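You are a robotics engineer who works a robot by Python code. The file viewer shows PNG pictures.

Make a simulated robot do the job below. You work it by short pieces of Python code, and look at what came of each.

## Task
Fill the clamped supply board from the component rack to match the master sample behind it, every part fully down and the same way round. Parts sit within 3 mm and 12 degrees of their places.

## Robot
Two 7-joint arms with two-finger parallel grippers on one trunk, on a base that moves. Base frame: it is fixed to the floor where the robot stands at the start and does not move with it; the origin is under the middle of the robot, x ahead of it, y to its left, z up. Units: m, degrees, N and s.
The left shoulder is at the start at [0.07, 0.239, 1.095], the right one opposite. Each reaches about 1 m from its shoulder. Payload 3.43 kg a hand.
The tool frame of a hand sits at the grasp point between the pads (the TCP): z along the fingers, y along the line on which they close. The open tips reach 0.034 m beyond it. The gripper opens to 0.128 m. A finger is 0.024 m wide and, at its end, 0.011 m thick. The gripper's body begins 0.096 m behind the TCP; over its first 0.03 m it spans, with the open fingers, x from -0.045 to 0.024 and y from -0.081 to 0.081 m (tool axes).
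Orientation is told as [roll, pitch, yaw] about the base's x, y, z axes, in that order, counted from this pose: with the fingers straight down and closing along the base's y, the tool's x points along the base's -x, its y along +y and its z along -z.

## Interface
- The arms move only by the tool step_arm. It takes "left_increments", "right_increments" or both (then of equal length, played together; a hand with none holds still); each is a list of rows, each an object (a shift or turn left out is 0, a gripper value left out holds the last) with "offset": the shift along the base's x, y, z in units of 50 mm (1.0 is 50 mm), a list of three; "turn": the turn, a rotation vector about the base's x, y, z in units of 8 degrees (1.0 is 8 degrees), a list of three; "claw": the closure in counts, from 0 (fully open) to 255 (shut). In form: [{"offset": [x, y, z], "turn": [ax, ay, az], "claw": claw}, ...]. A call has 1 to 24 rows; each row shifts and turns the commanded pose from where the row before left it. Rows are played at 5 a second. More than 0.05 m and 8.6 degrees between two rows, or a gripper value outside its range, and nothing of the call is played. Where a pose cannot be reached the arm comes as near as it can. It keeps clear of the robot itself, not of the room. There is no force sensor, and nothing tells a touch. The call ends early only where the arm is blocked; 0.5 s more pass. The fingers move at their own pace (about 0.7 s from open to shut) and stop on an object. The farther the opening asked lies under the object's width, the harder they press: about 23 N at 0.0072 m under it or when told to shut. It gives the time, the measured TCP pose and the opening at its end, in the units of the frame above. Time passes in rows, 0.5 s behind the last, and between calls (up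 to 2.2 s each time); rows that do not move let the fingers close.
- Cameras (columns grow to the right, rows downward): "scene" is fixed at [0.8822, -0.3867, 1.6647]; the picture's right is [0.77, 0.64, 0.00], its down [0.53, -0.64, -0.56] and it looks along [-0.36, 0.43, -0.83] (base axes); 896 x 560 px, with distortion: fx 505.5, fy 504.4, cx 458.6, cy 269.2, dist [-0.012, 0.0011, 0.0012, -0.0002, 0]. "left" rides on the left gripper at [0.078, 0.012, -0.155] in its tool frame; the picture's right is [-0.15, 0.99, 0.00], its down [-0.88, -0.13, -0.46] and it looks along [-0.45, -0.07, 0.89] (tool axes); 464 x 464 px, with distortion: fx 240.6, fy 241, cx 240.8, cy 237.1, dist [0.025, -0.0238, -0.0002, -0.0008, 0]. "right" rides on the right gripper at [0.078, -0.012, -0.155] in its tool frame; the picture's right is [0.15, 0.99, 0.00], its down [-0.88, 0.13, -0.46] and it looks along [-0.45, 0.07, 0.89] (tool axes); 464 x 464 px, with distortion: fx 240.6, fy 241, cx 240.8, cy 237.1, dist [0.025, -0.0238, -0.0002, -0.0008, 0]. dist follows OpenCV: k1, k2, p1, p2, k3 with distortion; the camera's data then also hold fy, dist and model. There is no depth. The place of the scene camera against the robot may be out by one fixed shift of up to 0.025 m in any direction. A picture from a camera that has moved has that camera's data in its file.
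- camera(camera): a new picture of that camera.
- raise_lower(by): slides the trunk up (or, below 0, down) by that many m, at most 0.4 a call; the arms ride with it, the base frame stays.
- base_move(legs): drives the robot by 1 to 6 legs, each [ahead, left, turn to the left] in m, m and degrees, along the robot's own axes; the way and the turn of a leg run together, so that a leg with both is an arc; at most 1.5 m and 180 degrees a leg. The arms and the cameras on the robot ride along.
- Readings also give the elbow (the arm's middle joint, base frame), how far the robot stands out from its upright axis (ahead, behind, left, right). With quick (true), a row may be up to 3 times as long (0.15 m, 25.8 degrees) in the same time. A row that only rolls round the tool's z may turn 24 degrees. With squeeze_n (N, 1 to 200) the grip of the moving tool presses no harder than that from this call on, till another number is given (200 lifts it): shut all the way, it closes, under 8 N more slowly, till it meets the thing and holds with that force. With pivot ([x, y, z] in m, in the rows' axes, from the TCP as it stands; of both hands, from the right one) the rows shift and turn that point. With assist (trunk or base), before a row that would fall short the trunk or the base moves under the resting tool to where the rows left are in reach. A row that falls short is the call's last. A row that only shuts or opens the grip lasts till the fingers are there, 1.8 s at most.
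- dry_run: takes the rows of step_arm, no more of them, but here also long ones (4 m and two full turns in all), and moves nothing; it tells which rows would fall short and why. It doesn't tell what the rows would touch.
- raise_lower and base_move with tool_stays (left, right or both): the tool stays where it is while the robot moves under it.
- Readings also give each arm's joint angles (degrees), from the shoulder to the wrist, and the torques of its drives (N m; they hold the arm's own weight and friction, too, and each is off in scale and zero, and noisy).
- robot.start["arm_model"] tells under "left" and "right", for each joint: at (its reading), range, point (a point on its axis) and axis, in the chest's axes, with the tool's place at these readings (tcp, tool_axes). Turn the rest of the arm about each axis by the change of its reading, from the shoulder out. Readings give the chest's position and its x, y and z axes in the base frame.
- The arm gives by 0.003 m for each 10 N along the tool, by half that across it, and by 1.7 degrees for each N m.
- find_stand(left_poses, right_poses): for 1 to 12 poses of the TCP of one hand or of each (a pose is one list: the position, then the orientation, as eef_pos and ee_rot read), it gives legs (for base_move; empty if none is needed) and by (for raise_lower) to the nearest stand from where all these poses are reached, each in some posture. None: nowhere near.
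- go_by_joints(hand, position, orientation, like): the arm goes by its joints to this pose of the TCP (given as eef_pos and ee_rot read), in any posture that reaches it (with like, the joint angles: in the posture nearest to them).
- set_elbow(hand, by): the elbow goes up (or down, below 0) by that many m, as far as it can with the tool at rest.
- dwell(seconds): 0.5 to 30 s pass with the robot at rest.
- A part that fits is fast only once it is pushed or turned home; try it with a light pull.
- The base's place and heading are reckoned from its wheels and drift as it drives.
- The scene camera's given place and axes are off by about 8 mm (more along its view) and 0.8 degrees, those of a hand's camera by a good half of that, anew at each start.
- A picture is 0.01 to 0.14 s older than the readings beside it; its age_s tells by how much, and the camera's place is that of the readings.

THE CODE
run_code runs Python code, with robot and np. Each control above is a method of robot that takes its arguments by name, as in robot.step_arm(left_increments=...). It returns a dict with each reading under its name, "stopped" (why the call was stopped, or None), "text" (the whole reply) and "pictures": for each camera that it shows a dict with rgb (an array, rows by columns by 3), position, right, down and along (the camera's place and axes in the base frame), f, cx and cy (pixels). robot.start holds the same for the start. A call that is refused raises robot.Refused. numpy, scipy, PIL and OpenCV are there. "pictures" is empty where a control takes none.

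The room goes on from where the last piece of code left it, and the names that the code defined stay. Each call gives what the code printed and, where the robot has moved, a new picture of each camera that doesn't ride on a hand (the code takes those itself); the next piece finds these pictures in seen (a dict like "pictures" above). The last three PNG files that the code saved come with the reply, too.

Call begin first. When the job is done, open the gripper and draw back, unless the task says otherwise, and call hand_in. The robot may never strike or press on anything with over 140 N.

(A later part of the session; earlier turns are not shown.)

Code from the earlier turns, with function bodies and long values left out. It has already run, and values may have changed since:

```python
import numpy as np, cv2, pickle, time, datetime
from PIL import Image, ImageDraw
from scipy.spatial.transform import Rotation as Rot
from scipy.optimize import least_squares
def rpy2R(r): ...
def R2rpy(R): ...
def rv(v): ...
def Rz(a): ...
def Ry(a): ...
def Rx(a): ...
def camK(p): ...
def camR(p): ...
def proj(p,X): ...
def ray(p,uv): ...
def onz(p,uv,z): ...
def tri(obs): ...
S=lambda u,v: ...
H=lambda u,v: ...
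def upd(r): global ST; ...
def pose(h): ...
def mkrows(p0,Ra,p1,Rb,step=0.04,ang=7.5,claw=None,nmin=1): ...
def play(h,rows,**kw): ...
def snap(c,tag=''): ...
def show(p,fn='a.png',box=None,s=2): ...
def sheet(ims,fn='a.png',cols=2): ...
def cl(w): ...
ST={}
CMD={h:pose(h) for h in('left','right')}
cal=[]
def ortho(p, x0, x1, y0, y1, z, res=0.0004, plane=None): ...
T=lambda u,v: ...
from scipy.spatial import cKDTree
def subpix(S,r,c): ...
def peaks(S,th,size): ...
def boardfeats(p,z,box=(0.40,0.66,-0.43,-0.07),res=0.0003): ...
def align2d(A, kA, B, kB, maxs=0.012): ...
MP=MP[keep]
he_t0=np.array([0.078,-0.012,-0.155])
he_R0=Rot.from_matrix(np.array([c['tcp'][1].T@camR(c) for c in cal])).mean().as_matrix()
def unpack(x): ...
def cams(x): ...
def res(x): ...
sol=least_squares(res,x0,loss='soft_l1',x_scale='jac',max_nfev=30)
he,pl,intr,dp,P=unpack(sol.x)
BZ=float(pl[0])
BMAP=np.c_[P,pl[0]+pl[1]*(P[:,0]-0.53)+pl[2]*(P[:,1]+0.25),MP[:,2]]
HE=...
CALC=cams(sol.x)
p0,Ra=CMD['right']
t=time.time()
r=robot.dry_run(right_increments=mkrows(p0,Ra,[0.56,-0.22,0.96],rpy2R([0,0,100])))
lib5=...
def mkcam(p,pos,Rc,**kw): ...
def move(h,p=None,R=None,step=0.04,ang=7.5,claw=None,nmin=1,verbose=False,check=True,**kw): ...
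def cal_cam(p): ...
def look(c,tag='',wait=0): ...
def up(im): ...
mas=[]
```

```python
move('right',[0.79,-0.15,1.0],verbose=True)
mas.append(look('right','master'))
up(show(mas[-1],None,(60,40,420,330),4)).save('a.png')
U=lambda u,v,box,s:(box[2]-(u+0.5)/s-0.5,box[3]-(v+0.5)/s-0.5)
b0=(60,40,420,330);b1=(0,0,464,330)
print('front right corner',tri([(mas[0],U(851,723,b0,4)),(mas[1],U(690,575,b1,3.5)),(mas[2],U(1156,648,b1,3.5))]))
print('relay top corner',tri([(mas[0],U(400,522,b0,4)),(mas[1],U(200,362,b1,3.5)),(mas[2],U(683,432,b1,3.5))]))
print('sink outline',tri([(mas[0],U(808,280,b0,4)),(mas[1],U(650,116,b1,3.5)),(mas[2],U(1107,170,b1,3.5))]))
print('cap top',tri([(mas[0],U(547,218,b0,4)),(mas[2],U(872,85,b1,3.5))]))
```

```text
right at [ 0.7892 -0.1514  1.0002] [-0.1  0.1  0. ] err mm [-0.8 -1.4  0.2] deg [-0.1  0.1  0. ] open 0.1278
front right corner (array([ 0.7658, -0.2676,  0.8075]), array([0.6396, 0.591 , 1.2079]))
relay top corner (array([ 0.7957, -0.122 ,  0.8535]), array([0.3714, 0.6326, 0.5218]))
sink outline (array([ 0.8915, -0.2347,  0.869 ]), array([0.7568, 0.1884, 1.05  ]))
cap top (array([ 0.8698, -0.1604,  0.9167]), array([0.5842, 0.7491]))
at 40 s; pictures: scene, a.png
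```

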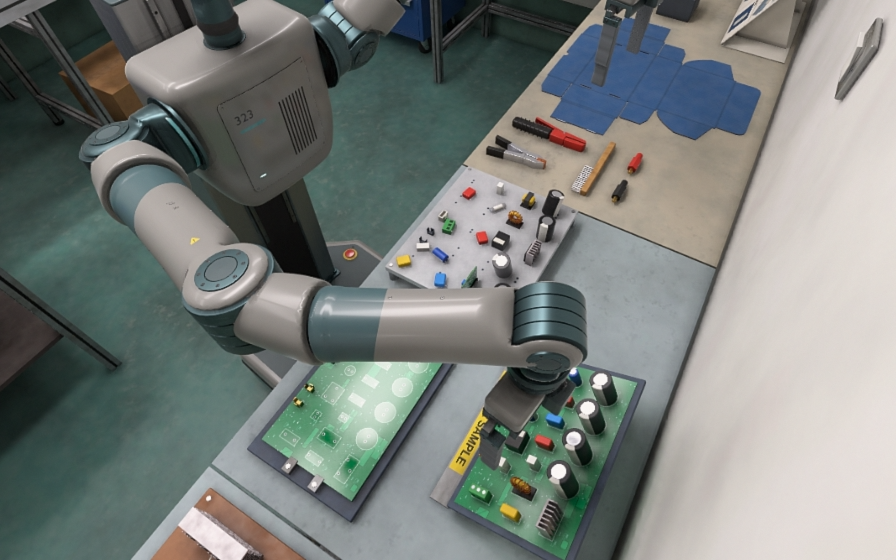

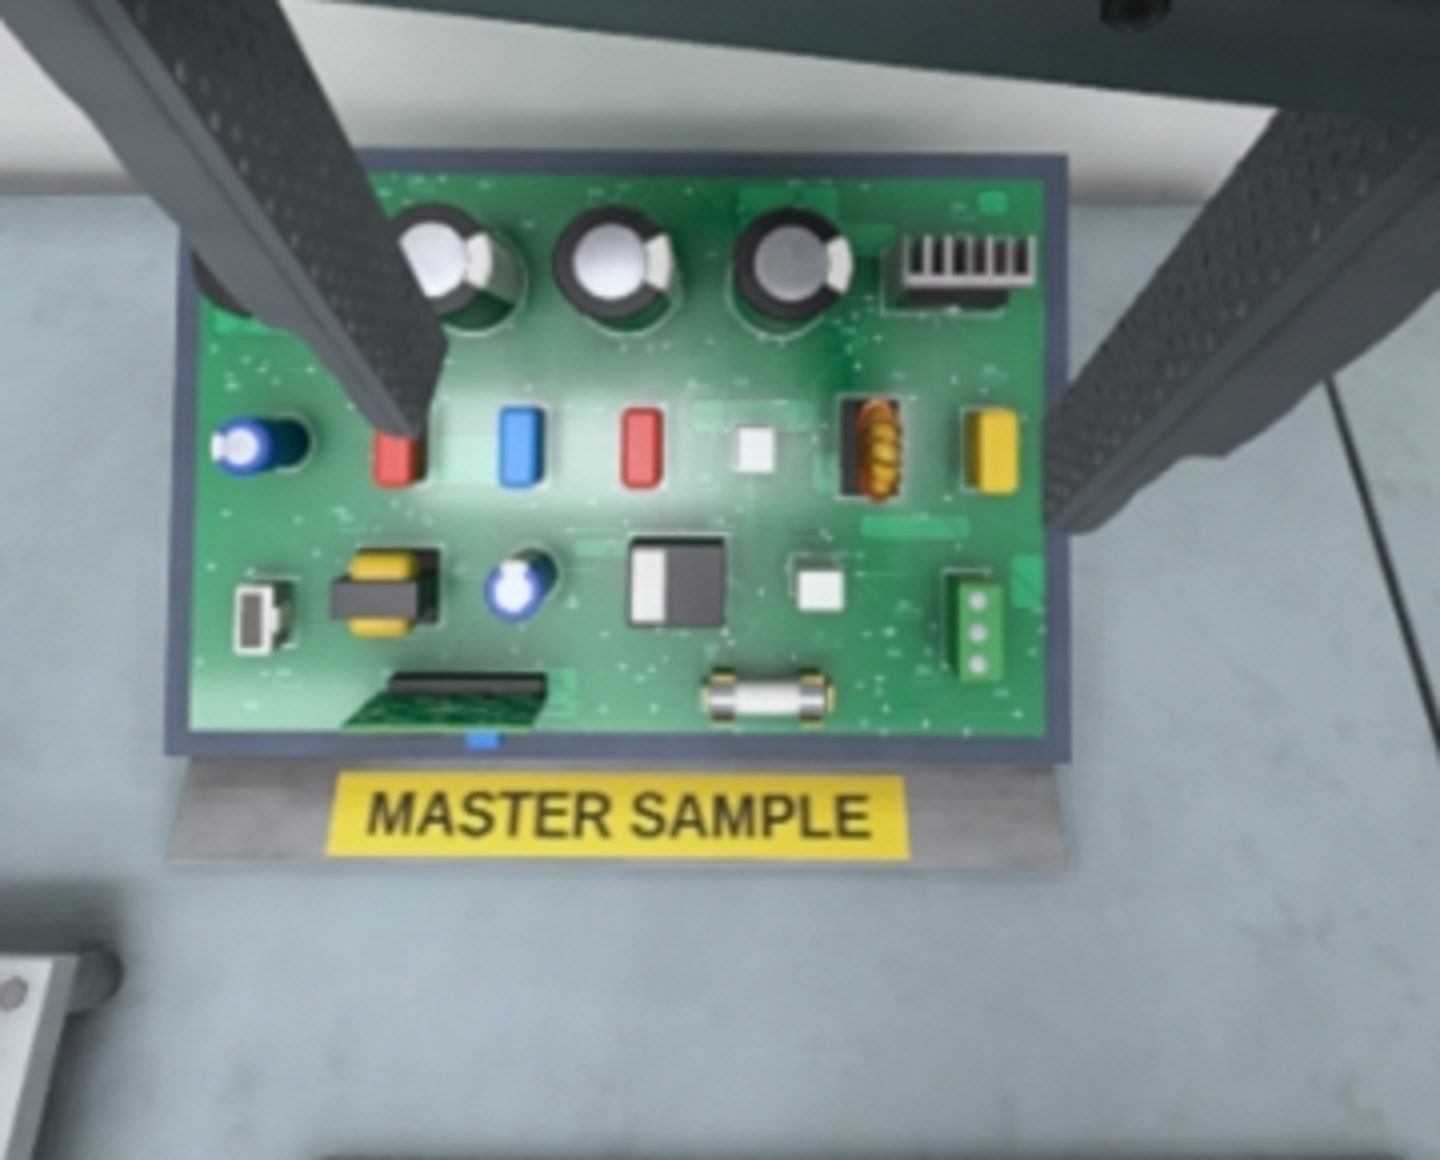

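```python
for P_,o in [([0.78,-0.32,0.99],[35,0,0]),([0.76,-0.10,0.99],[-30,0,0]),([0.70,-0.12,0.90],[0,-35,0])]:
    move('right',P_,rpy2R(o),verbose=True); mas.append(look('right','master'))
    print(ST['right_joint angles'])
for m,f in zip(mas[-3:],'abc'): up(show(m,None,(0,0,464,330),3.5)).save(f+'.png')
```

```text
right at [ 0.7777 -0.3231  0.9935] [35.1  0.1  0.2] err mm [-2.3 -3.1  3.5] deg [0.1 0.1 0.2] open 0.1278
[92.5, 33.7, -73.6, 38.9, -67.5, 98.0, -169.6]
right at [ 0.7592 -0.1021  0.9918] [-30.2   0.2  -0.4] err mm [-0.8 -2.1  1.8] deg [-0.2  0.2 -0.4] open 0.1278
[104.2, -2.4, -106.9, 42.3, -90.6, 109.0, -141.0]
right at [ 0.7011 -0.1239  0.9008] [ -0.1 -35.   -0. ] err mm [ 1.1 -3.9  0.8] deg [-0.08 -0.   -0.06] open 0.1278
[99.6, 31.7, -103.0, 108.7, -120.2, 73.7, -95.9]
at 47 s; pictures: scene, a.png, b.png, c.png
```

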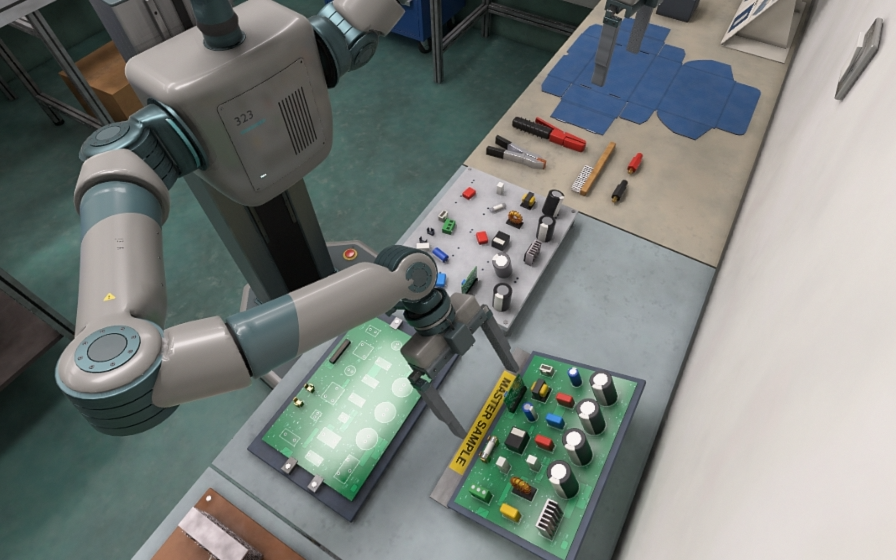

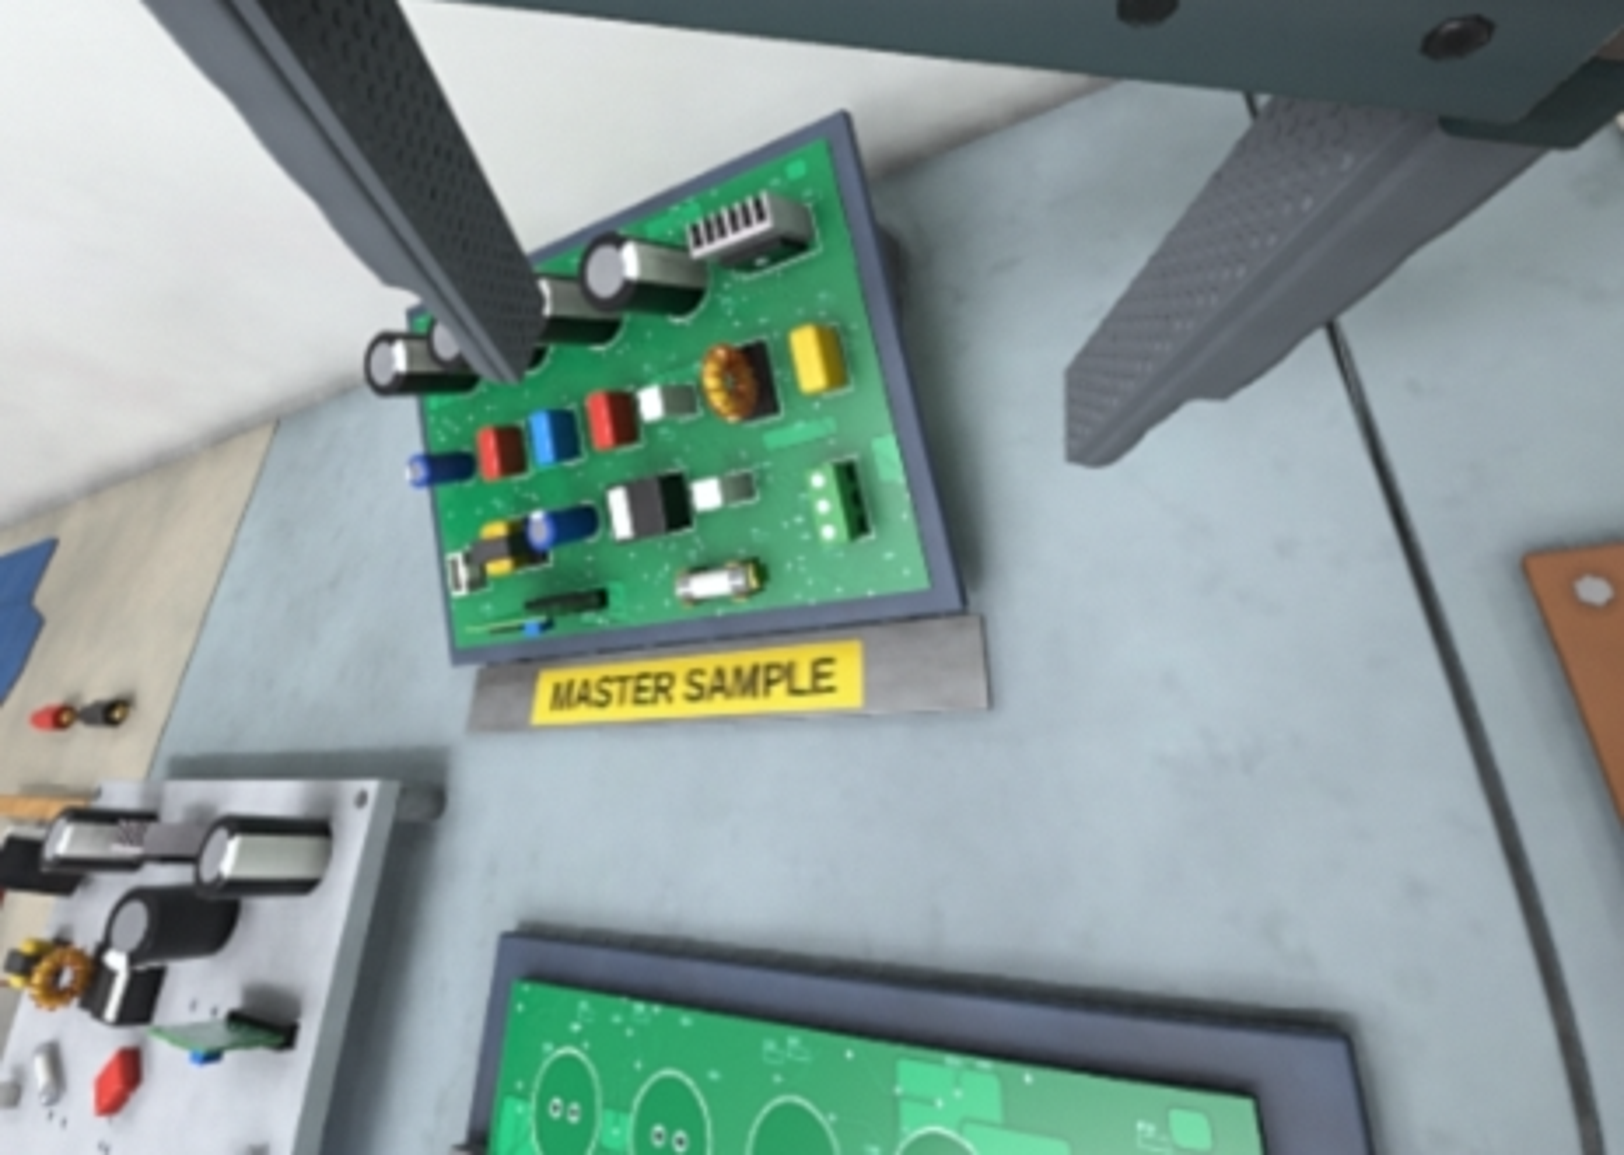

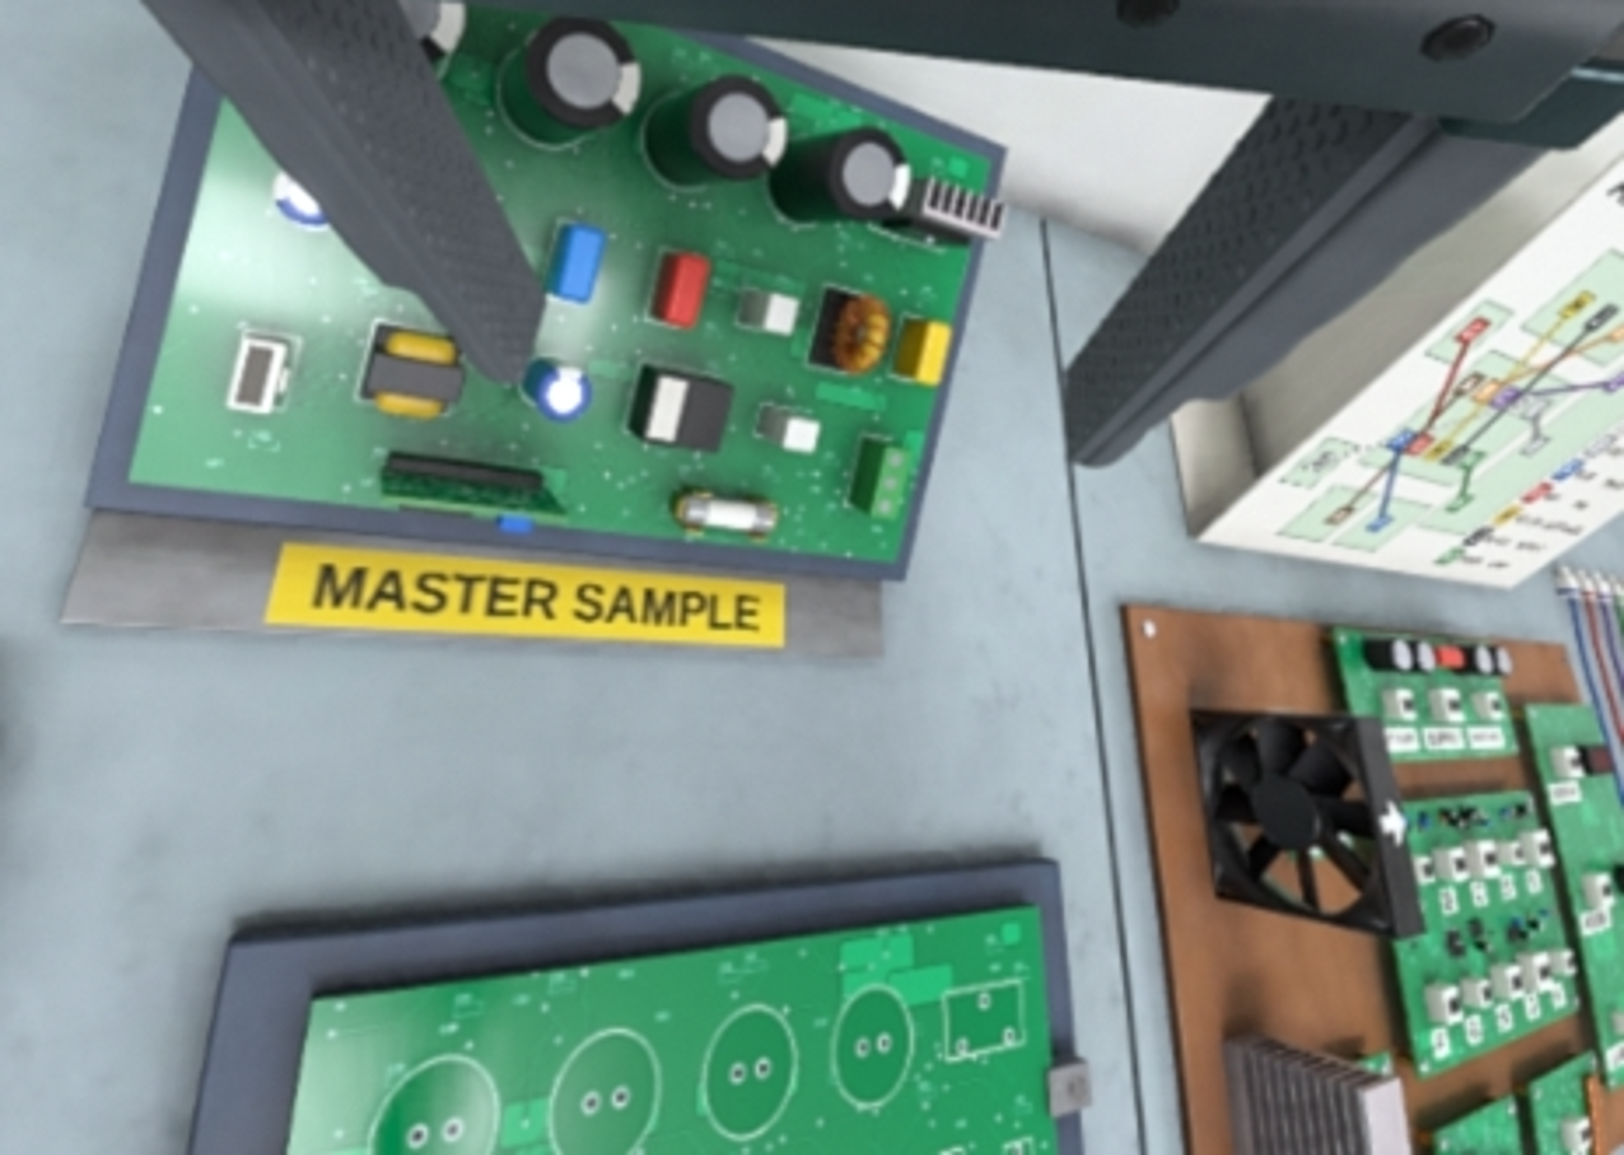

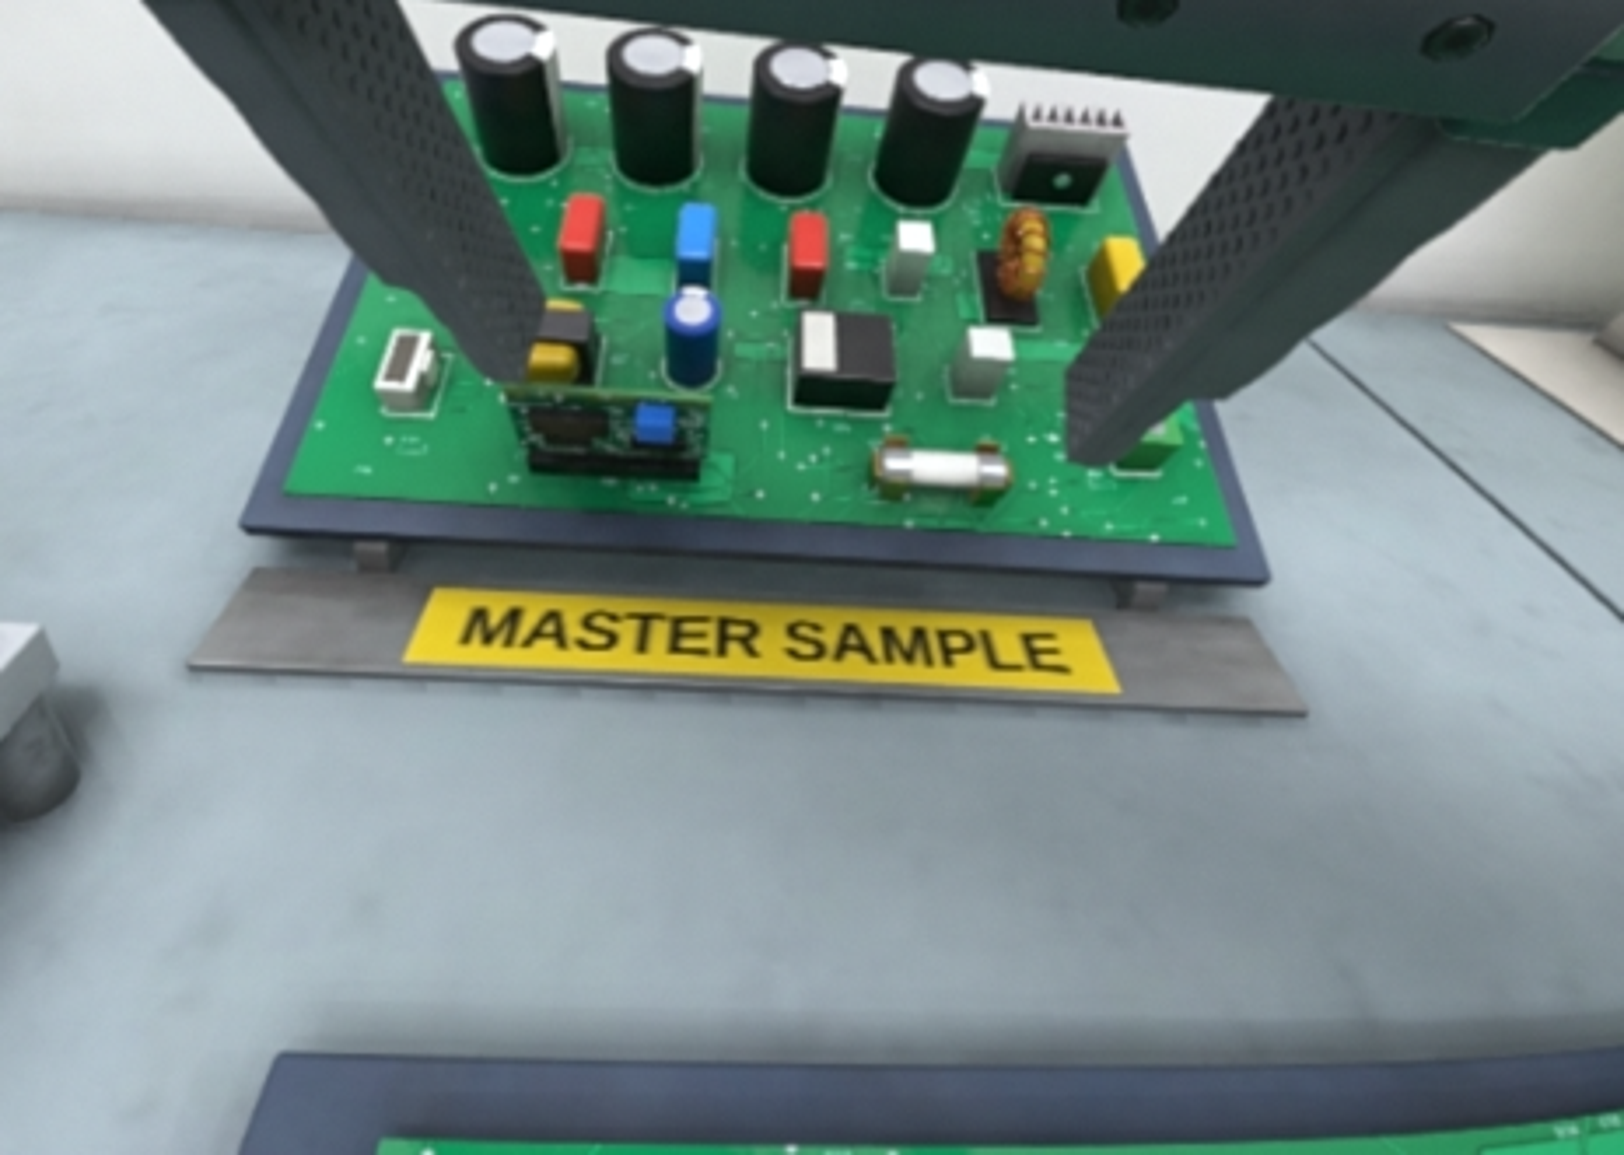

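```python
move('right',[0.62,-0.12,1.0],rpy2R([0,0,0]))
rk=[]
for P_,o in [([0.52,0.05,0.99],[0,0,0]),([0.52,0.20,0.99],[0,0,0]),([0.60,0.15,0.99],[0,0,0])]:
    move('right',P_,rpy2R(o),verbose=True); rk.append(look('right','rack'))
    print(ST['right_joint angles'])
for m,f in zip(rk[-3:],'abc'): up(show(m,None,(0,0,464,330),3.5)).save(f+'.png')
```

```text
right at [0.5198 0.0466 0.992 ] [ 0.2 -0.1 -0.2] err mm [-0.2 -3.4  2. ] deg [ 0.2 -0.1 -0.2] open 0.1278
[109.0, 11.3, -92.7, 100.4, -71.7, 87.5, -91.5]
right at [0.5204 0.1976 0.9906] [-0.1  0.1 -0.2] err mm [ 0.4 -2.4  0.6] deg [-0.1  0.1 -0.2] open 0.1278
[108.4, -9.1, -92.1, 78.5, -71.3, 88.7, -92.7]
right at [0.5973 0.1495 0.9928] [ 0.   0.1 -0.1] err mm [-2.7 -0.5  2.8] deg [ 0.   0.1 -0.1] open 0.1278
[107.0, -4.8, -93.9, 71.0, -72.3, 90.5, -104.6]
at 53 s; pictures: scene, a.png, b.png, c.png
```

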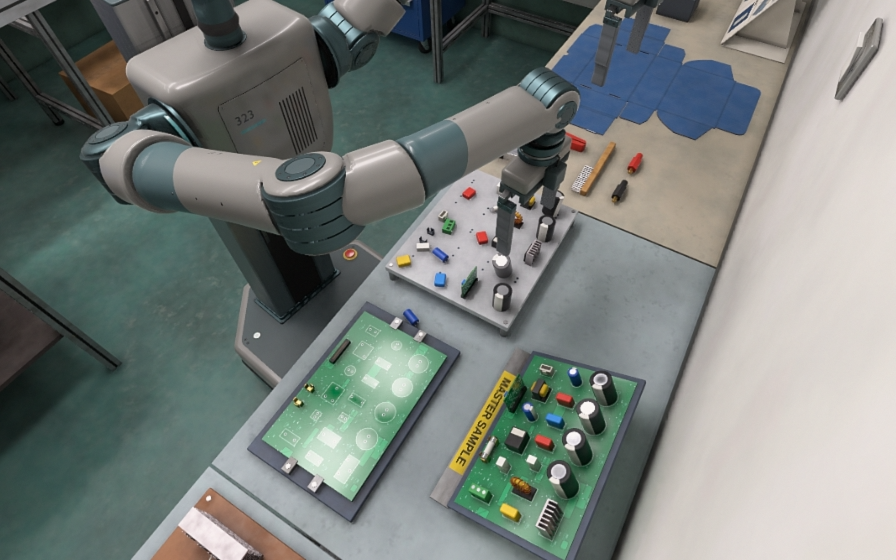

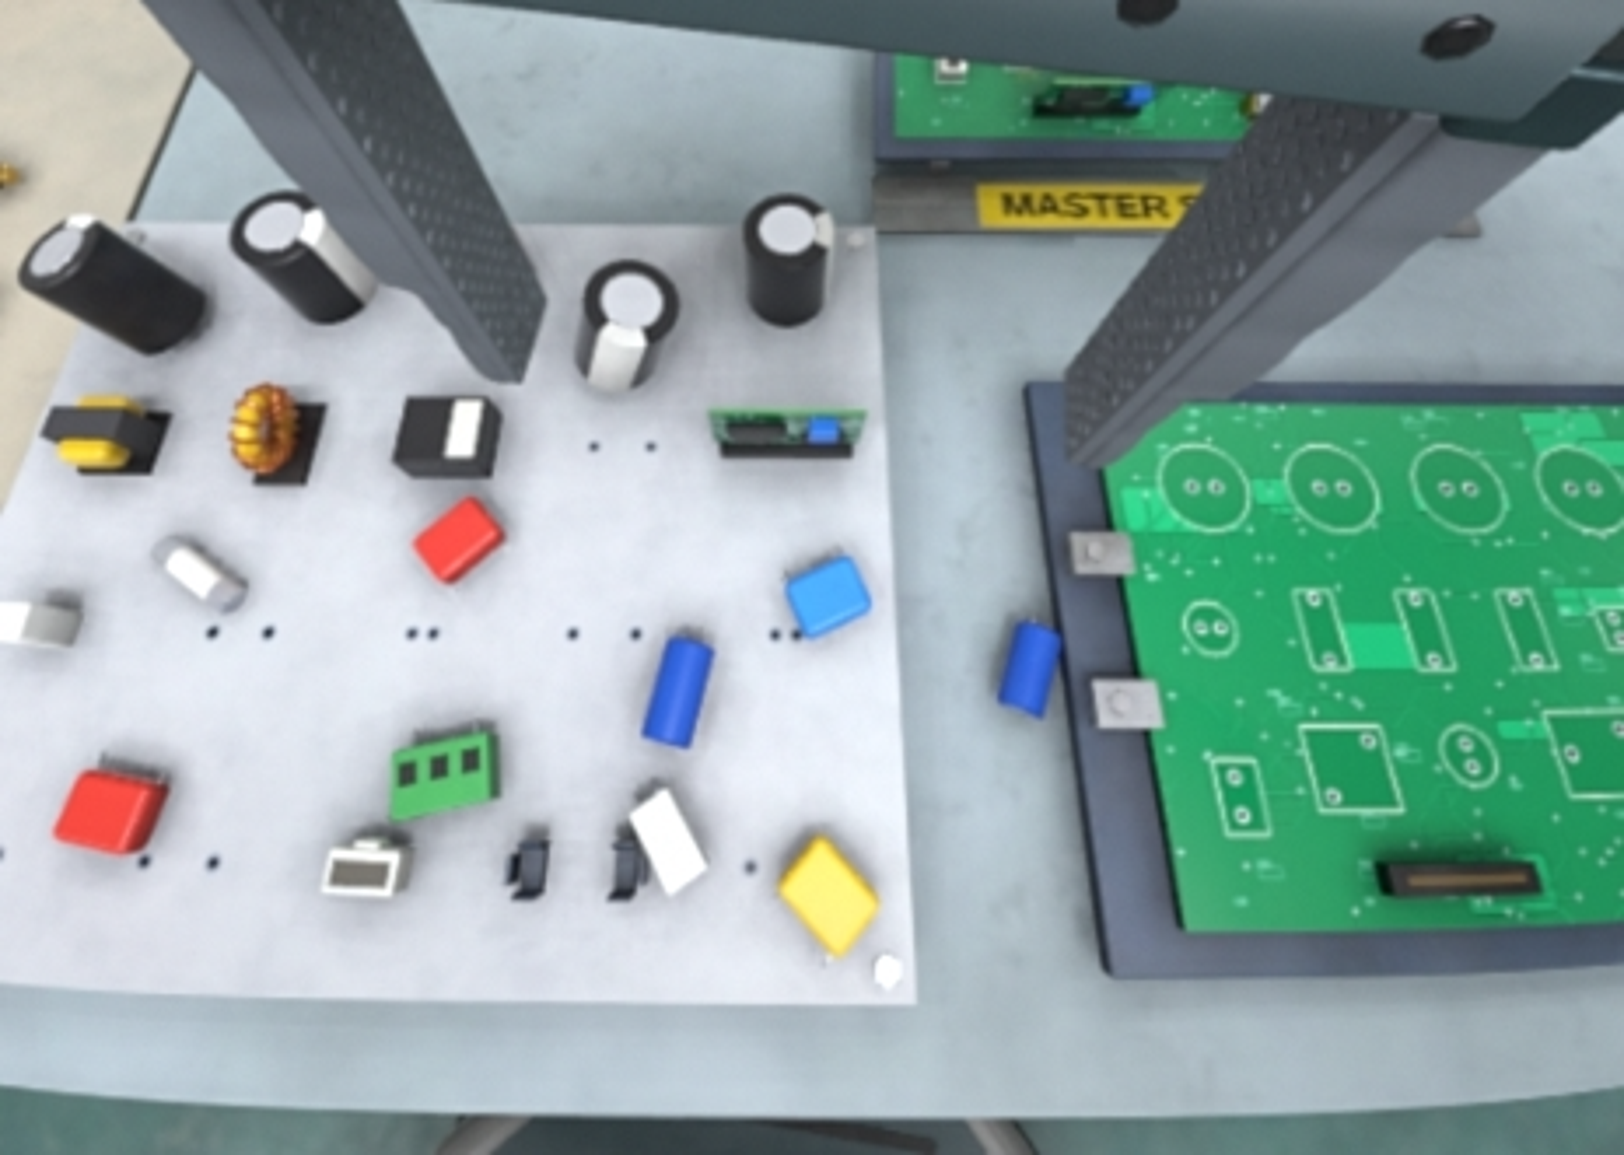

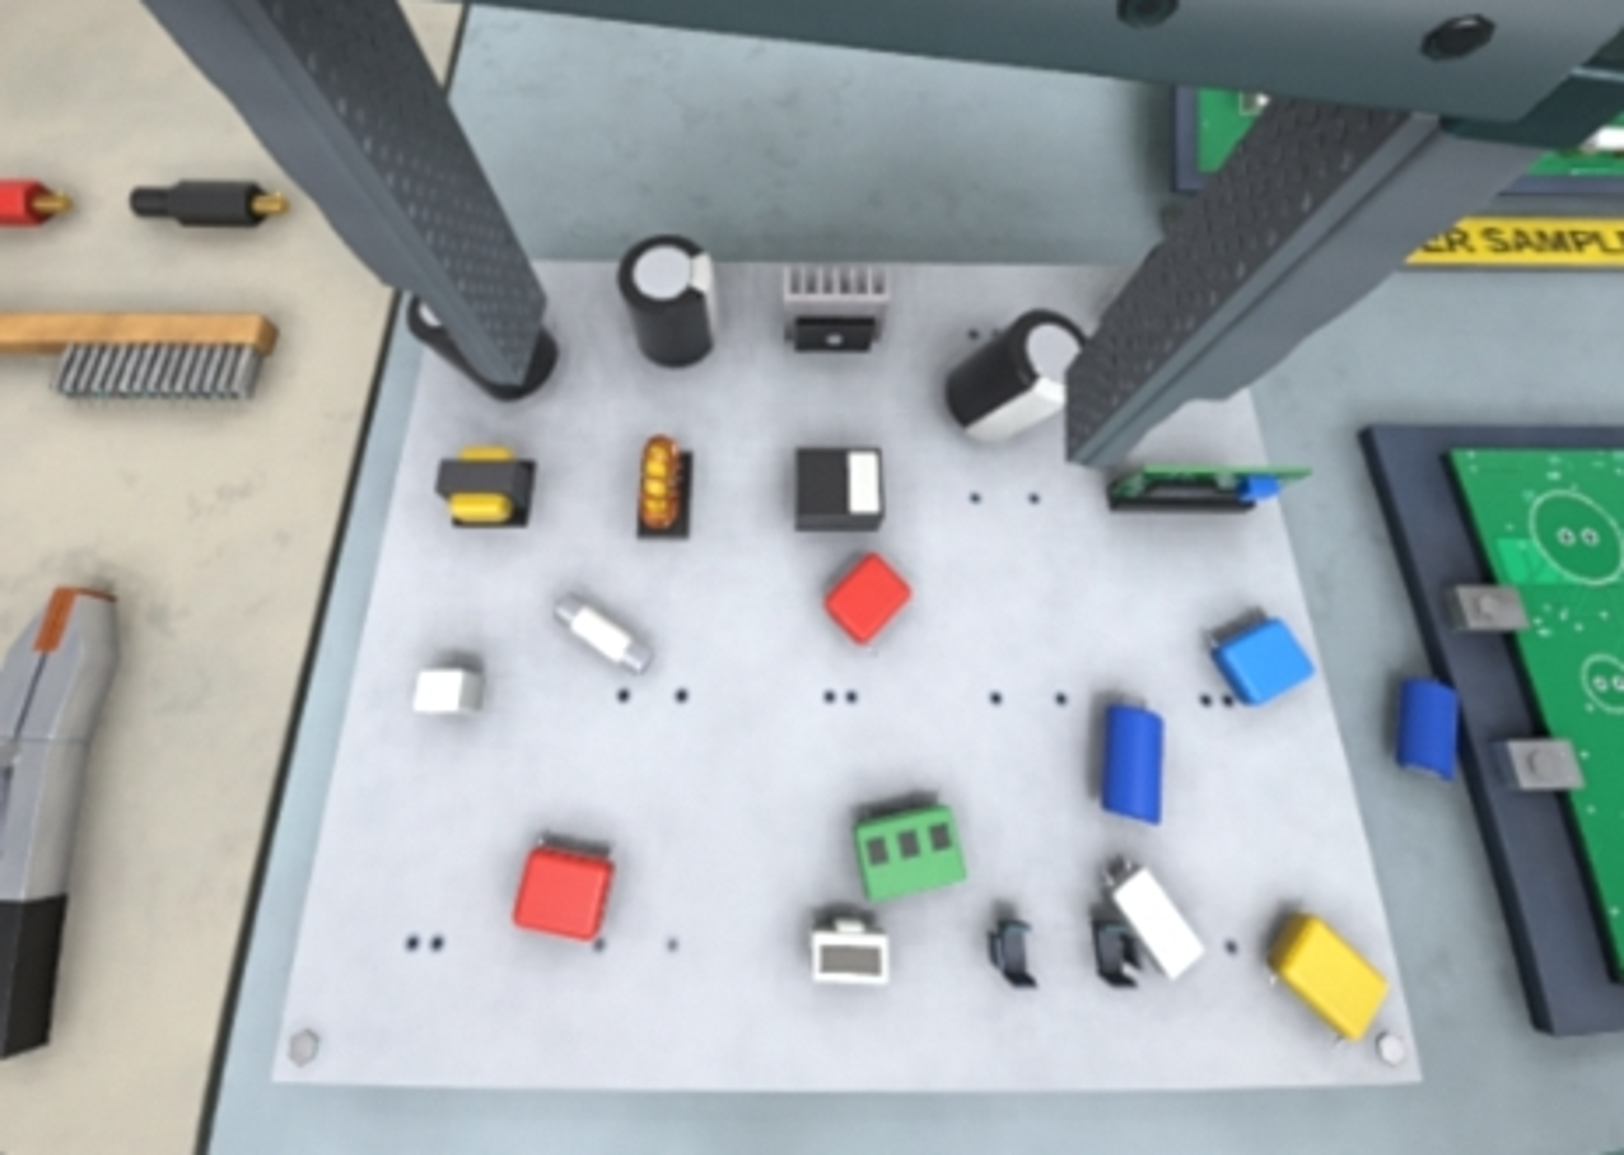

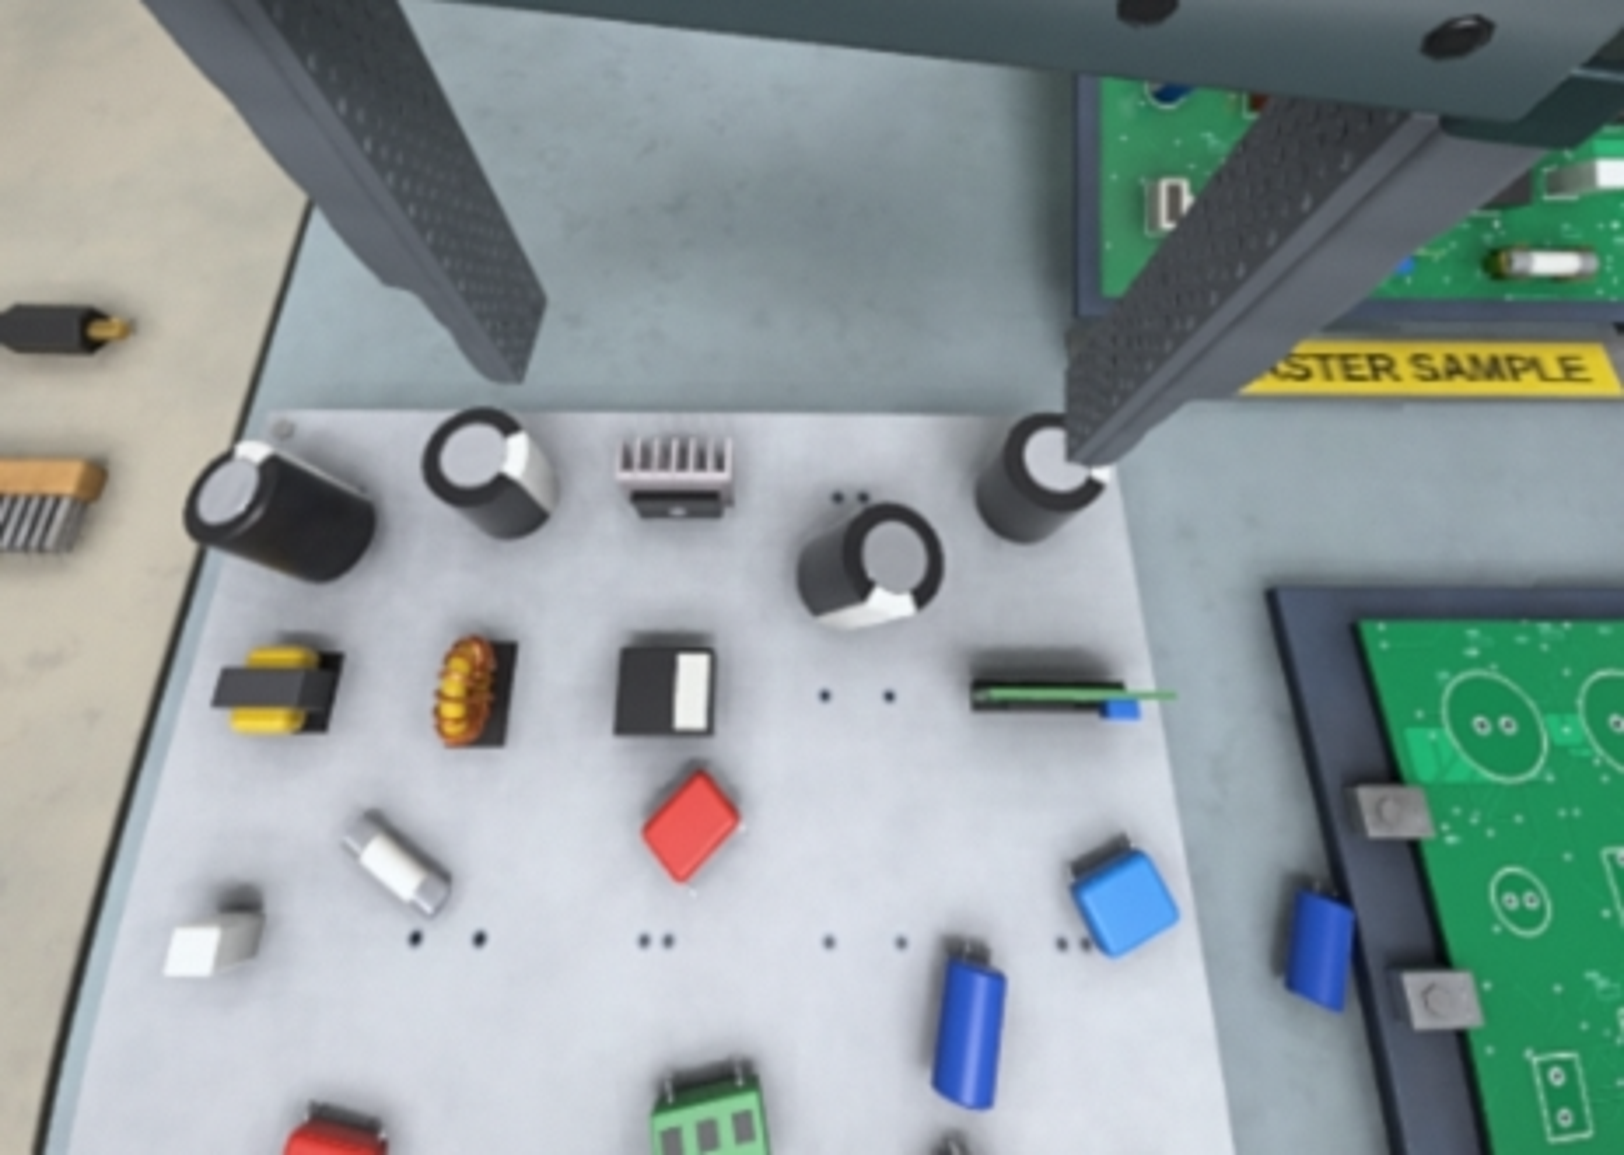

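```python
Hh=BMAP[BMAP[:,3]==0]
# guess of holes from the ortho picture of cal[2]
g={'cap1':[(163,306),(196,302)],'cap2':[(338,282),(372,277)],'cap3':[(513,258),(547,254)],'cap4':[(689,234),(722,230)],
'sink':[(851,235),(934,223),(886,184)],'el1':[(160,496),(184,493)],'red1':[(309,435),(320,512)],'blue':[(442,417),(452,494)],'red2':[(574,399),(584,476)],
'wh1':[(700,408),(703,433)],'tor':[(827,363),(838,442)],'yel':[(955,346),(966,423)],'conn':[(185,665),(191,705)],'trafo':[(352,601),(301,669)],
'el2':[(472,589),(475,613)],'relay':[(602,583),(671,546),(679,599)],'wh2':[(778,558),(803,554)],'term':[(963,545),(973,612)]}
HOLES={}
for k,v in g.items():
    uv=proj(cal[2],[[0.66-r*0.0003,-0.07-c*0.0003,0.80] for c,r in v]); X=onz(CALC[2],uv,BZ)
    d,j=cKDTree(Hh[:,:2]).query(X[:,:2]); HOLES[k]=Hh[j,:3]
    if d.max()>0.001: print(k,d)
C=np.array([HOLES['cap%d'%i].mean(0) for i in(1,2,3,4)]); dv=C[0]-C[3]; BYAW=np.degrees(np.arctan2(-dv[0],dv[1])); print('yaw',BYAW)
BO=np.array([0.53,-0.24,BZ]); BR=Rz(BYAW)
toB=lambda X:(np.asarray(X)-BO)@BR
frB=lambda x:np.asarray(x)@BR.T+BO
for k,v in HOLES.items():
    b=toB(v)*1e3; print(k,b.mean(0)[:2].round(2),(b-b.mean(0))[:,:2].round(2).tolist())
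# mosaic in board frame
def orthoB(p,z=0,res=0.0002,box=(-0.1,0.1,-0.16,0.16),fr=None):
    xs=np.arange(box[1],box[0],-res); ys=np.arange(box[3],box[2],-res); X,Y=np.meshgrid(xs,ys,indexing='ij')
    uv=proj(p,(fr or frB)(np.stack([X,Y,np.full_like(X,z)],-1))).astype(np.float32)
    return cv2.remap(p['rgb'],uv[...,0],uv[...,1],cv2.INTER_CUBIC),uv
A=[]
for c in CALC:
    im,uv=orthoB(c); im=im.astype(float); ok=(uv.min(-1)>2)&(uv.max(-1)<461); im[~ok]=np.nan; A.append(im)
MOS=np.nan_to_num(np.nanmedian(np.array(A),0)).astype(np.uint8); Image.fromarray(MOS).save('a.png')
```

```text
yaw 8.306791241391952
cap1 [ 50.69 107.98] [[-0.01, 4.96], [0.01, -4.96]]
cap2 [50.69 55.43] [[0.01, 4.94], [-0.01, -4.94]]
cap3 [50.65  2.83] [[0.0, 4.99], [-0.0, -4.99]]
cap4 [ 50.69 -49.83] [[-0.02, 4.97], [0.02, -4.97]]
sink [  48.37 -105.38] [[-4.61, 12.41], [-4.52, -12.37], [9.14, -0.04]]
el1 [ -4.91 117.93] [[0.0, 3.71], [-0.0, -3.71]]
red1 [-4.9  75.24] [[11.72, 0.06], [-11.72, -0.06]]
blue [-4.89 35.6 ] [[11.76, -0.0], [-11.76, 0.0]]
red2 [-4.86 -4.14] [[11.76, -0.01], [-11.76, 0.01]]
wh1 [ -4.9  -40.91] [[3.55, 0.02], [-3.55, -0.02]]
tor [ -4.95 -80.59] [[11.9, 0.01], [-11.9, -0.01]]
yel [  -4.92 -119.28] [[11.71, -0.04], [-11.71, 0.04]]
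conn [-61.5  120.89] [[5.96, -0.01], [-5.96, 0.01]]
trafo [-52.59  78.25] [[8.84, -8.95], [-8.84, 8.95]]
el2 [-48.62  33.62] [[3.71, 0.01], [-3.71, -0.01]]
relay [-48.63 -19.65] [[-0.01, 14.56], [7.95, -7.29], [-7.94, -7.27]]
wh2 [-48.65 -61.68] [[0.01, 3.48], [-0.01, -3.48]]
term [ -62.53 -113.34] [[9.93, -0.01], [-9.93, 0.01]]
at 53 s; pictures: a.png
```

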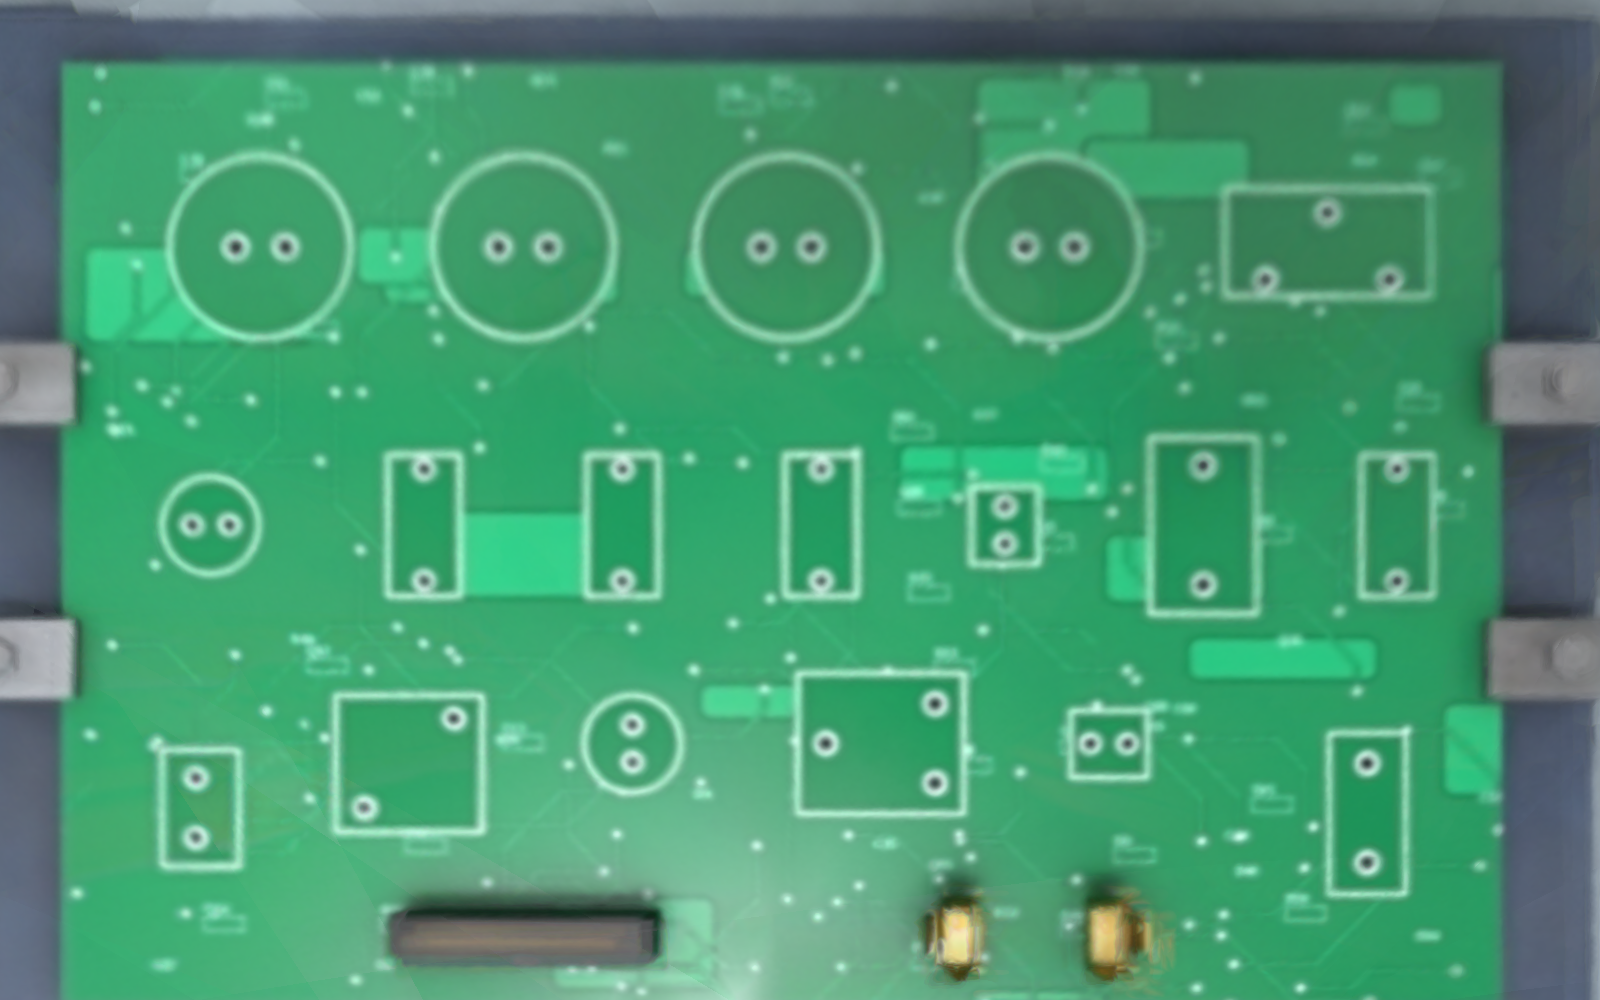

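```python
lib6=r'''
def xform(p,R,t):
    return mkcam(p,R@p['position']+t,R@camR(p))
def pnp(p,X,uv,sig=0.15,pt=0.003,pr=0.01):
    R_=camR(p); c=p['position']
    def mk(x): return mkcam(p,c+x[:3],rv(x[3:])@R_)
    f=lambda x:np.r_[(proj(mk(x),X)-uv).ravel()/sig,x[:3]/pt,x[3:]/pr]
    s=least_squares(f,np.zeros(6),loss='soft_l1',x_scale=[1e-3]*3+[3e-3]*3)
    q=mk(s.x); return q,np.linalg.norm(proj(q,X)-uv,axis=1)
def locB(p,maxs=0.008,verbose=False,pt=0.003,pr=0.01):
    q=p
    for it in range(2):
        f=boardfeats(q,BZ); A=f[:,:2]; kA=f[:,4]; B=BMAP[:,:2]; kB=BMAP[:,3]
        if it==0:
            dd=(B[None]-A[:,None]).reshape(-1,2); ok=(kA[:,None]==kB[None]).reshape(-1)&(np.abs(dd).max(1)<maxs); dd=dd[ok]
            cnt=np.array([len(x) for x in cKDTree(dd).query_ball_point(dd,0.0012)]); A=A+dd[cnt.argmax()]
        tb=cKDTree(np.c_[B,kB])
        for th in ((0.0018,0.0012,0.0008) if it==0 else (0.0008,0.0005)):
            d,j=tb.query(np.c_[A,kA]); m=d<th
            if m.sum()<8: raise RuntimeError('few features %d'%m.sum())
            q,e=pnp(p,BMAP[j[m],:3],f[m,2:4],pt=pt,pr=pr); A=onz(q,f[:,2:4],BZ)[:,:2]
    q['nfeat']=int(m.sum()); q['rms']=float(np.sqrt((e**2).mean()))
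    if verbose: print('loc n',q['nfeat'],'rms %.2f'%q['rms'],'shift mm',((q['position']-p['position'])*1e3).round(2))
    return q
def tcp_of(q):
    ht,hR,_=HE[q['cam']]; R=camR(q)@hR.T
    return q['position']-R@ht,R
'''
open('lib6.py','w').write(lib6); exec(lib6)
im,uv=orthoB(CALC[0],box=(-0.12,-0.06,-0.16,0.16)); print([ (round(-60-r*0.2,1),im[r,100].tolist()) for r in range(190,240,3)])
# master frame guess
c=np.array([-0.102,-0.1403,0]); Rm=Rz(BYAW)@Ry(-25); om=np.array([0.7658,-0.2676,0.8075])-Rm@c
Rt=BR@Rm.T; tt=BO-Rt@om
Image.fromarray(orthoB(xform(mas[3],Rt,tt),res=0.0003)[0]).save('a.png')
MAS=[]
for m in mas:
    try:
        q=locB(xform(m,Rt,tt),verbose=True,pt=0.02,pr=0.1); MAS.append(q)
        print(np.degrees(Rot.from_matrix(camR(q)@camR(m).T).as_rotvec()))
    except Exception as e: print(e); MAS.append(None)
```

```text
[(-98.0, [48, 159, 103]), (-98.6, [48, 159, 104]), (-99.2, [49, 160, 104]), (-99.8, [54, 160, 106]), (-100.4, [62, 153, 109]), (-101.0, [67, 134, 106]), (-101.6, [70, 110, 100]), (-102.2, [73, 96, 99]), (-102.8, [79, 92, 102]), (-103.4, [85, 94, 107]), (-104.0, [89, 97, 111]), (-104.6, [92, 100, 114]), (-105.2, [94, 103, 117]), (-105.8, [95, 104, 119]), (-106.4, [96, 105, 120]), (-107.0, [97, 106, 122]), (-107.6, [97, 107, 124])]
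loc n 40 rms 0.14 shift mm [ 0.12  0.89 -2.27]
[-3.6979 24.633  -0.    ]
loc n 36 rms 0.12 shift mm [-0.06  0.64 -1.91]
[-3.7422 24.6785  0.0031]
loc n 51 rms 0.14 shift mm [-0.4  -1.07 -1.77]
[-3.5997 24.8098 -0.0658]
loc n 24 rms 0.17 shift mm [ 2.06  0.47 -1.26]
[-3.6714 24.9677 -0.0908]
few features 6
loc n 21 rms 0.17 shift mm [-2.24 -1.8  -3.71]
[-3.3437 24.4514  0.1782]
loc n 22 rms 0.12 shift mm [-0.16  0.19 -2.54]
[-3.6464 24.766  -0.0702]
at 53 s; pictures: a.png
```

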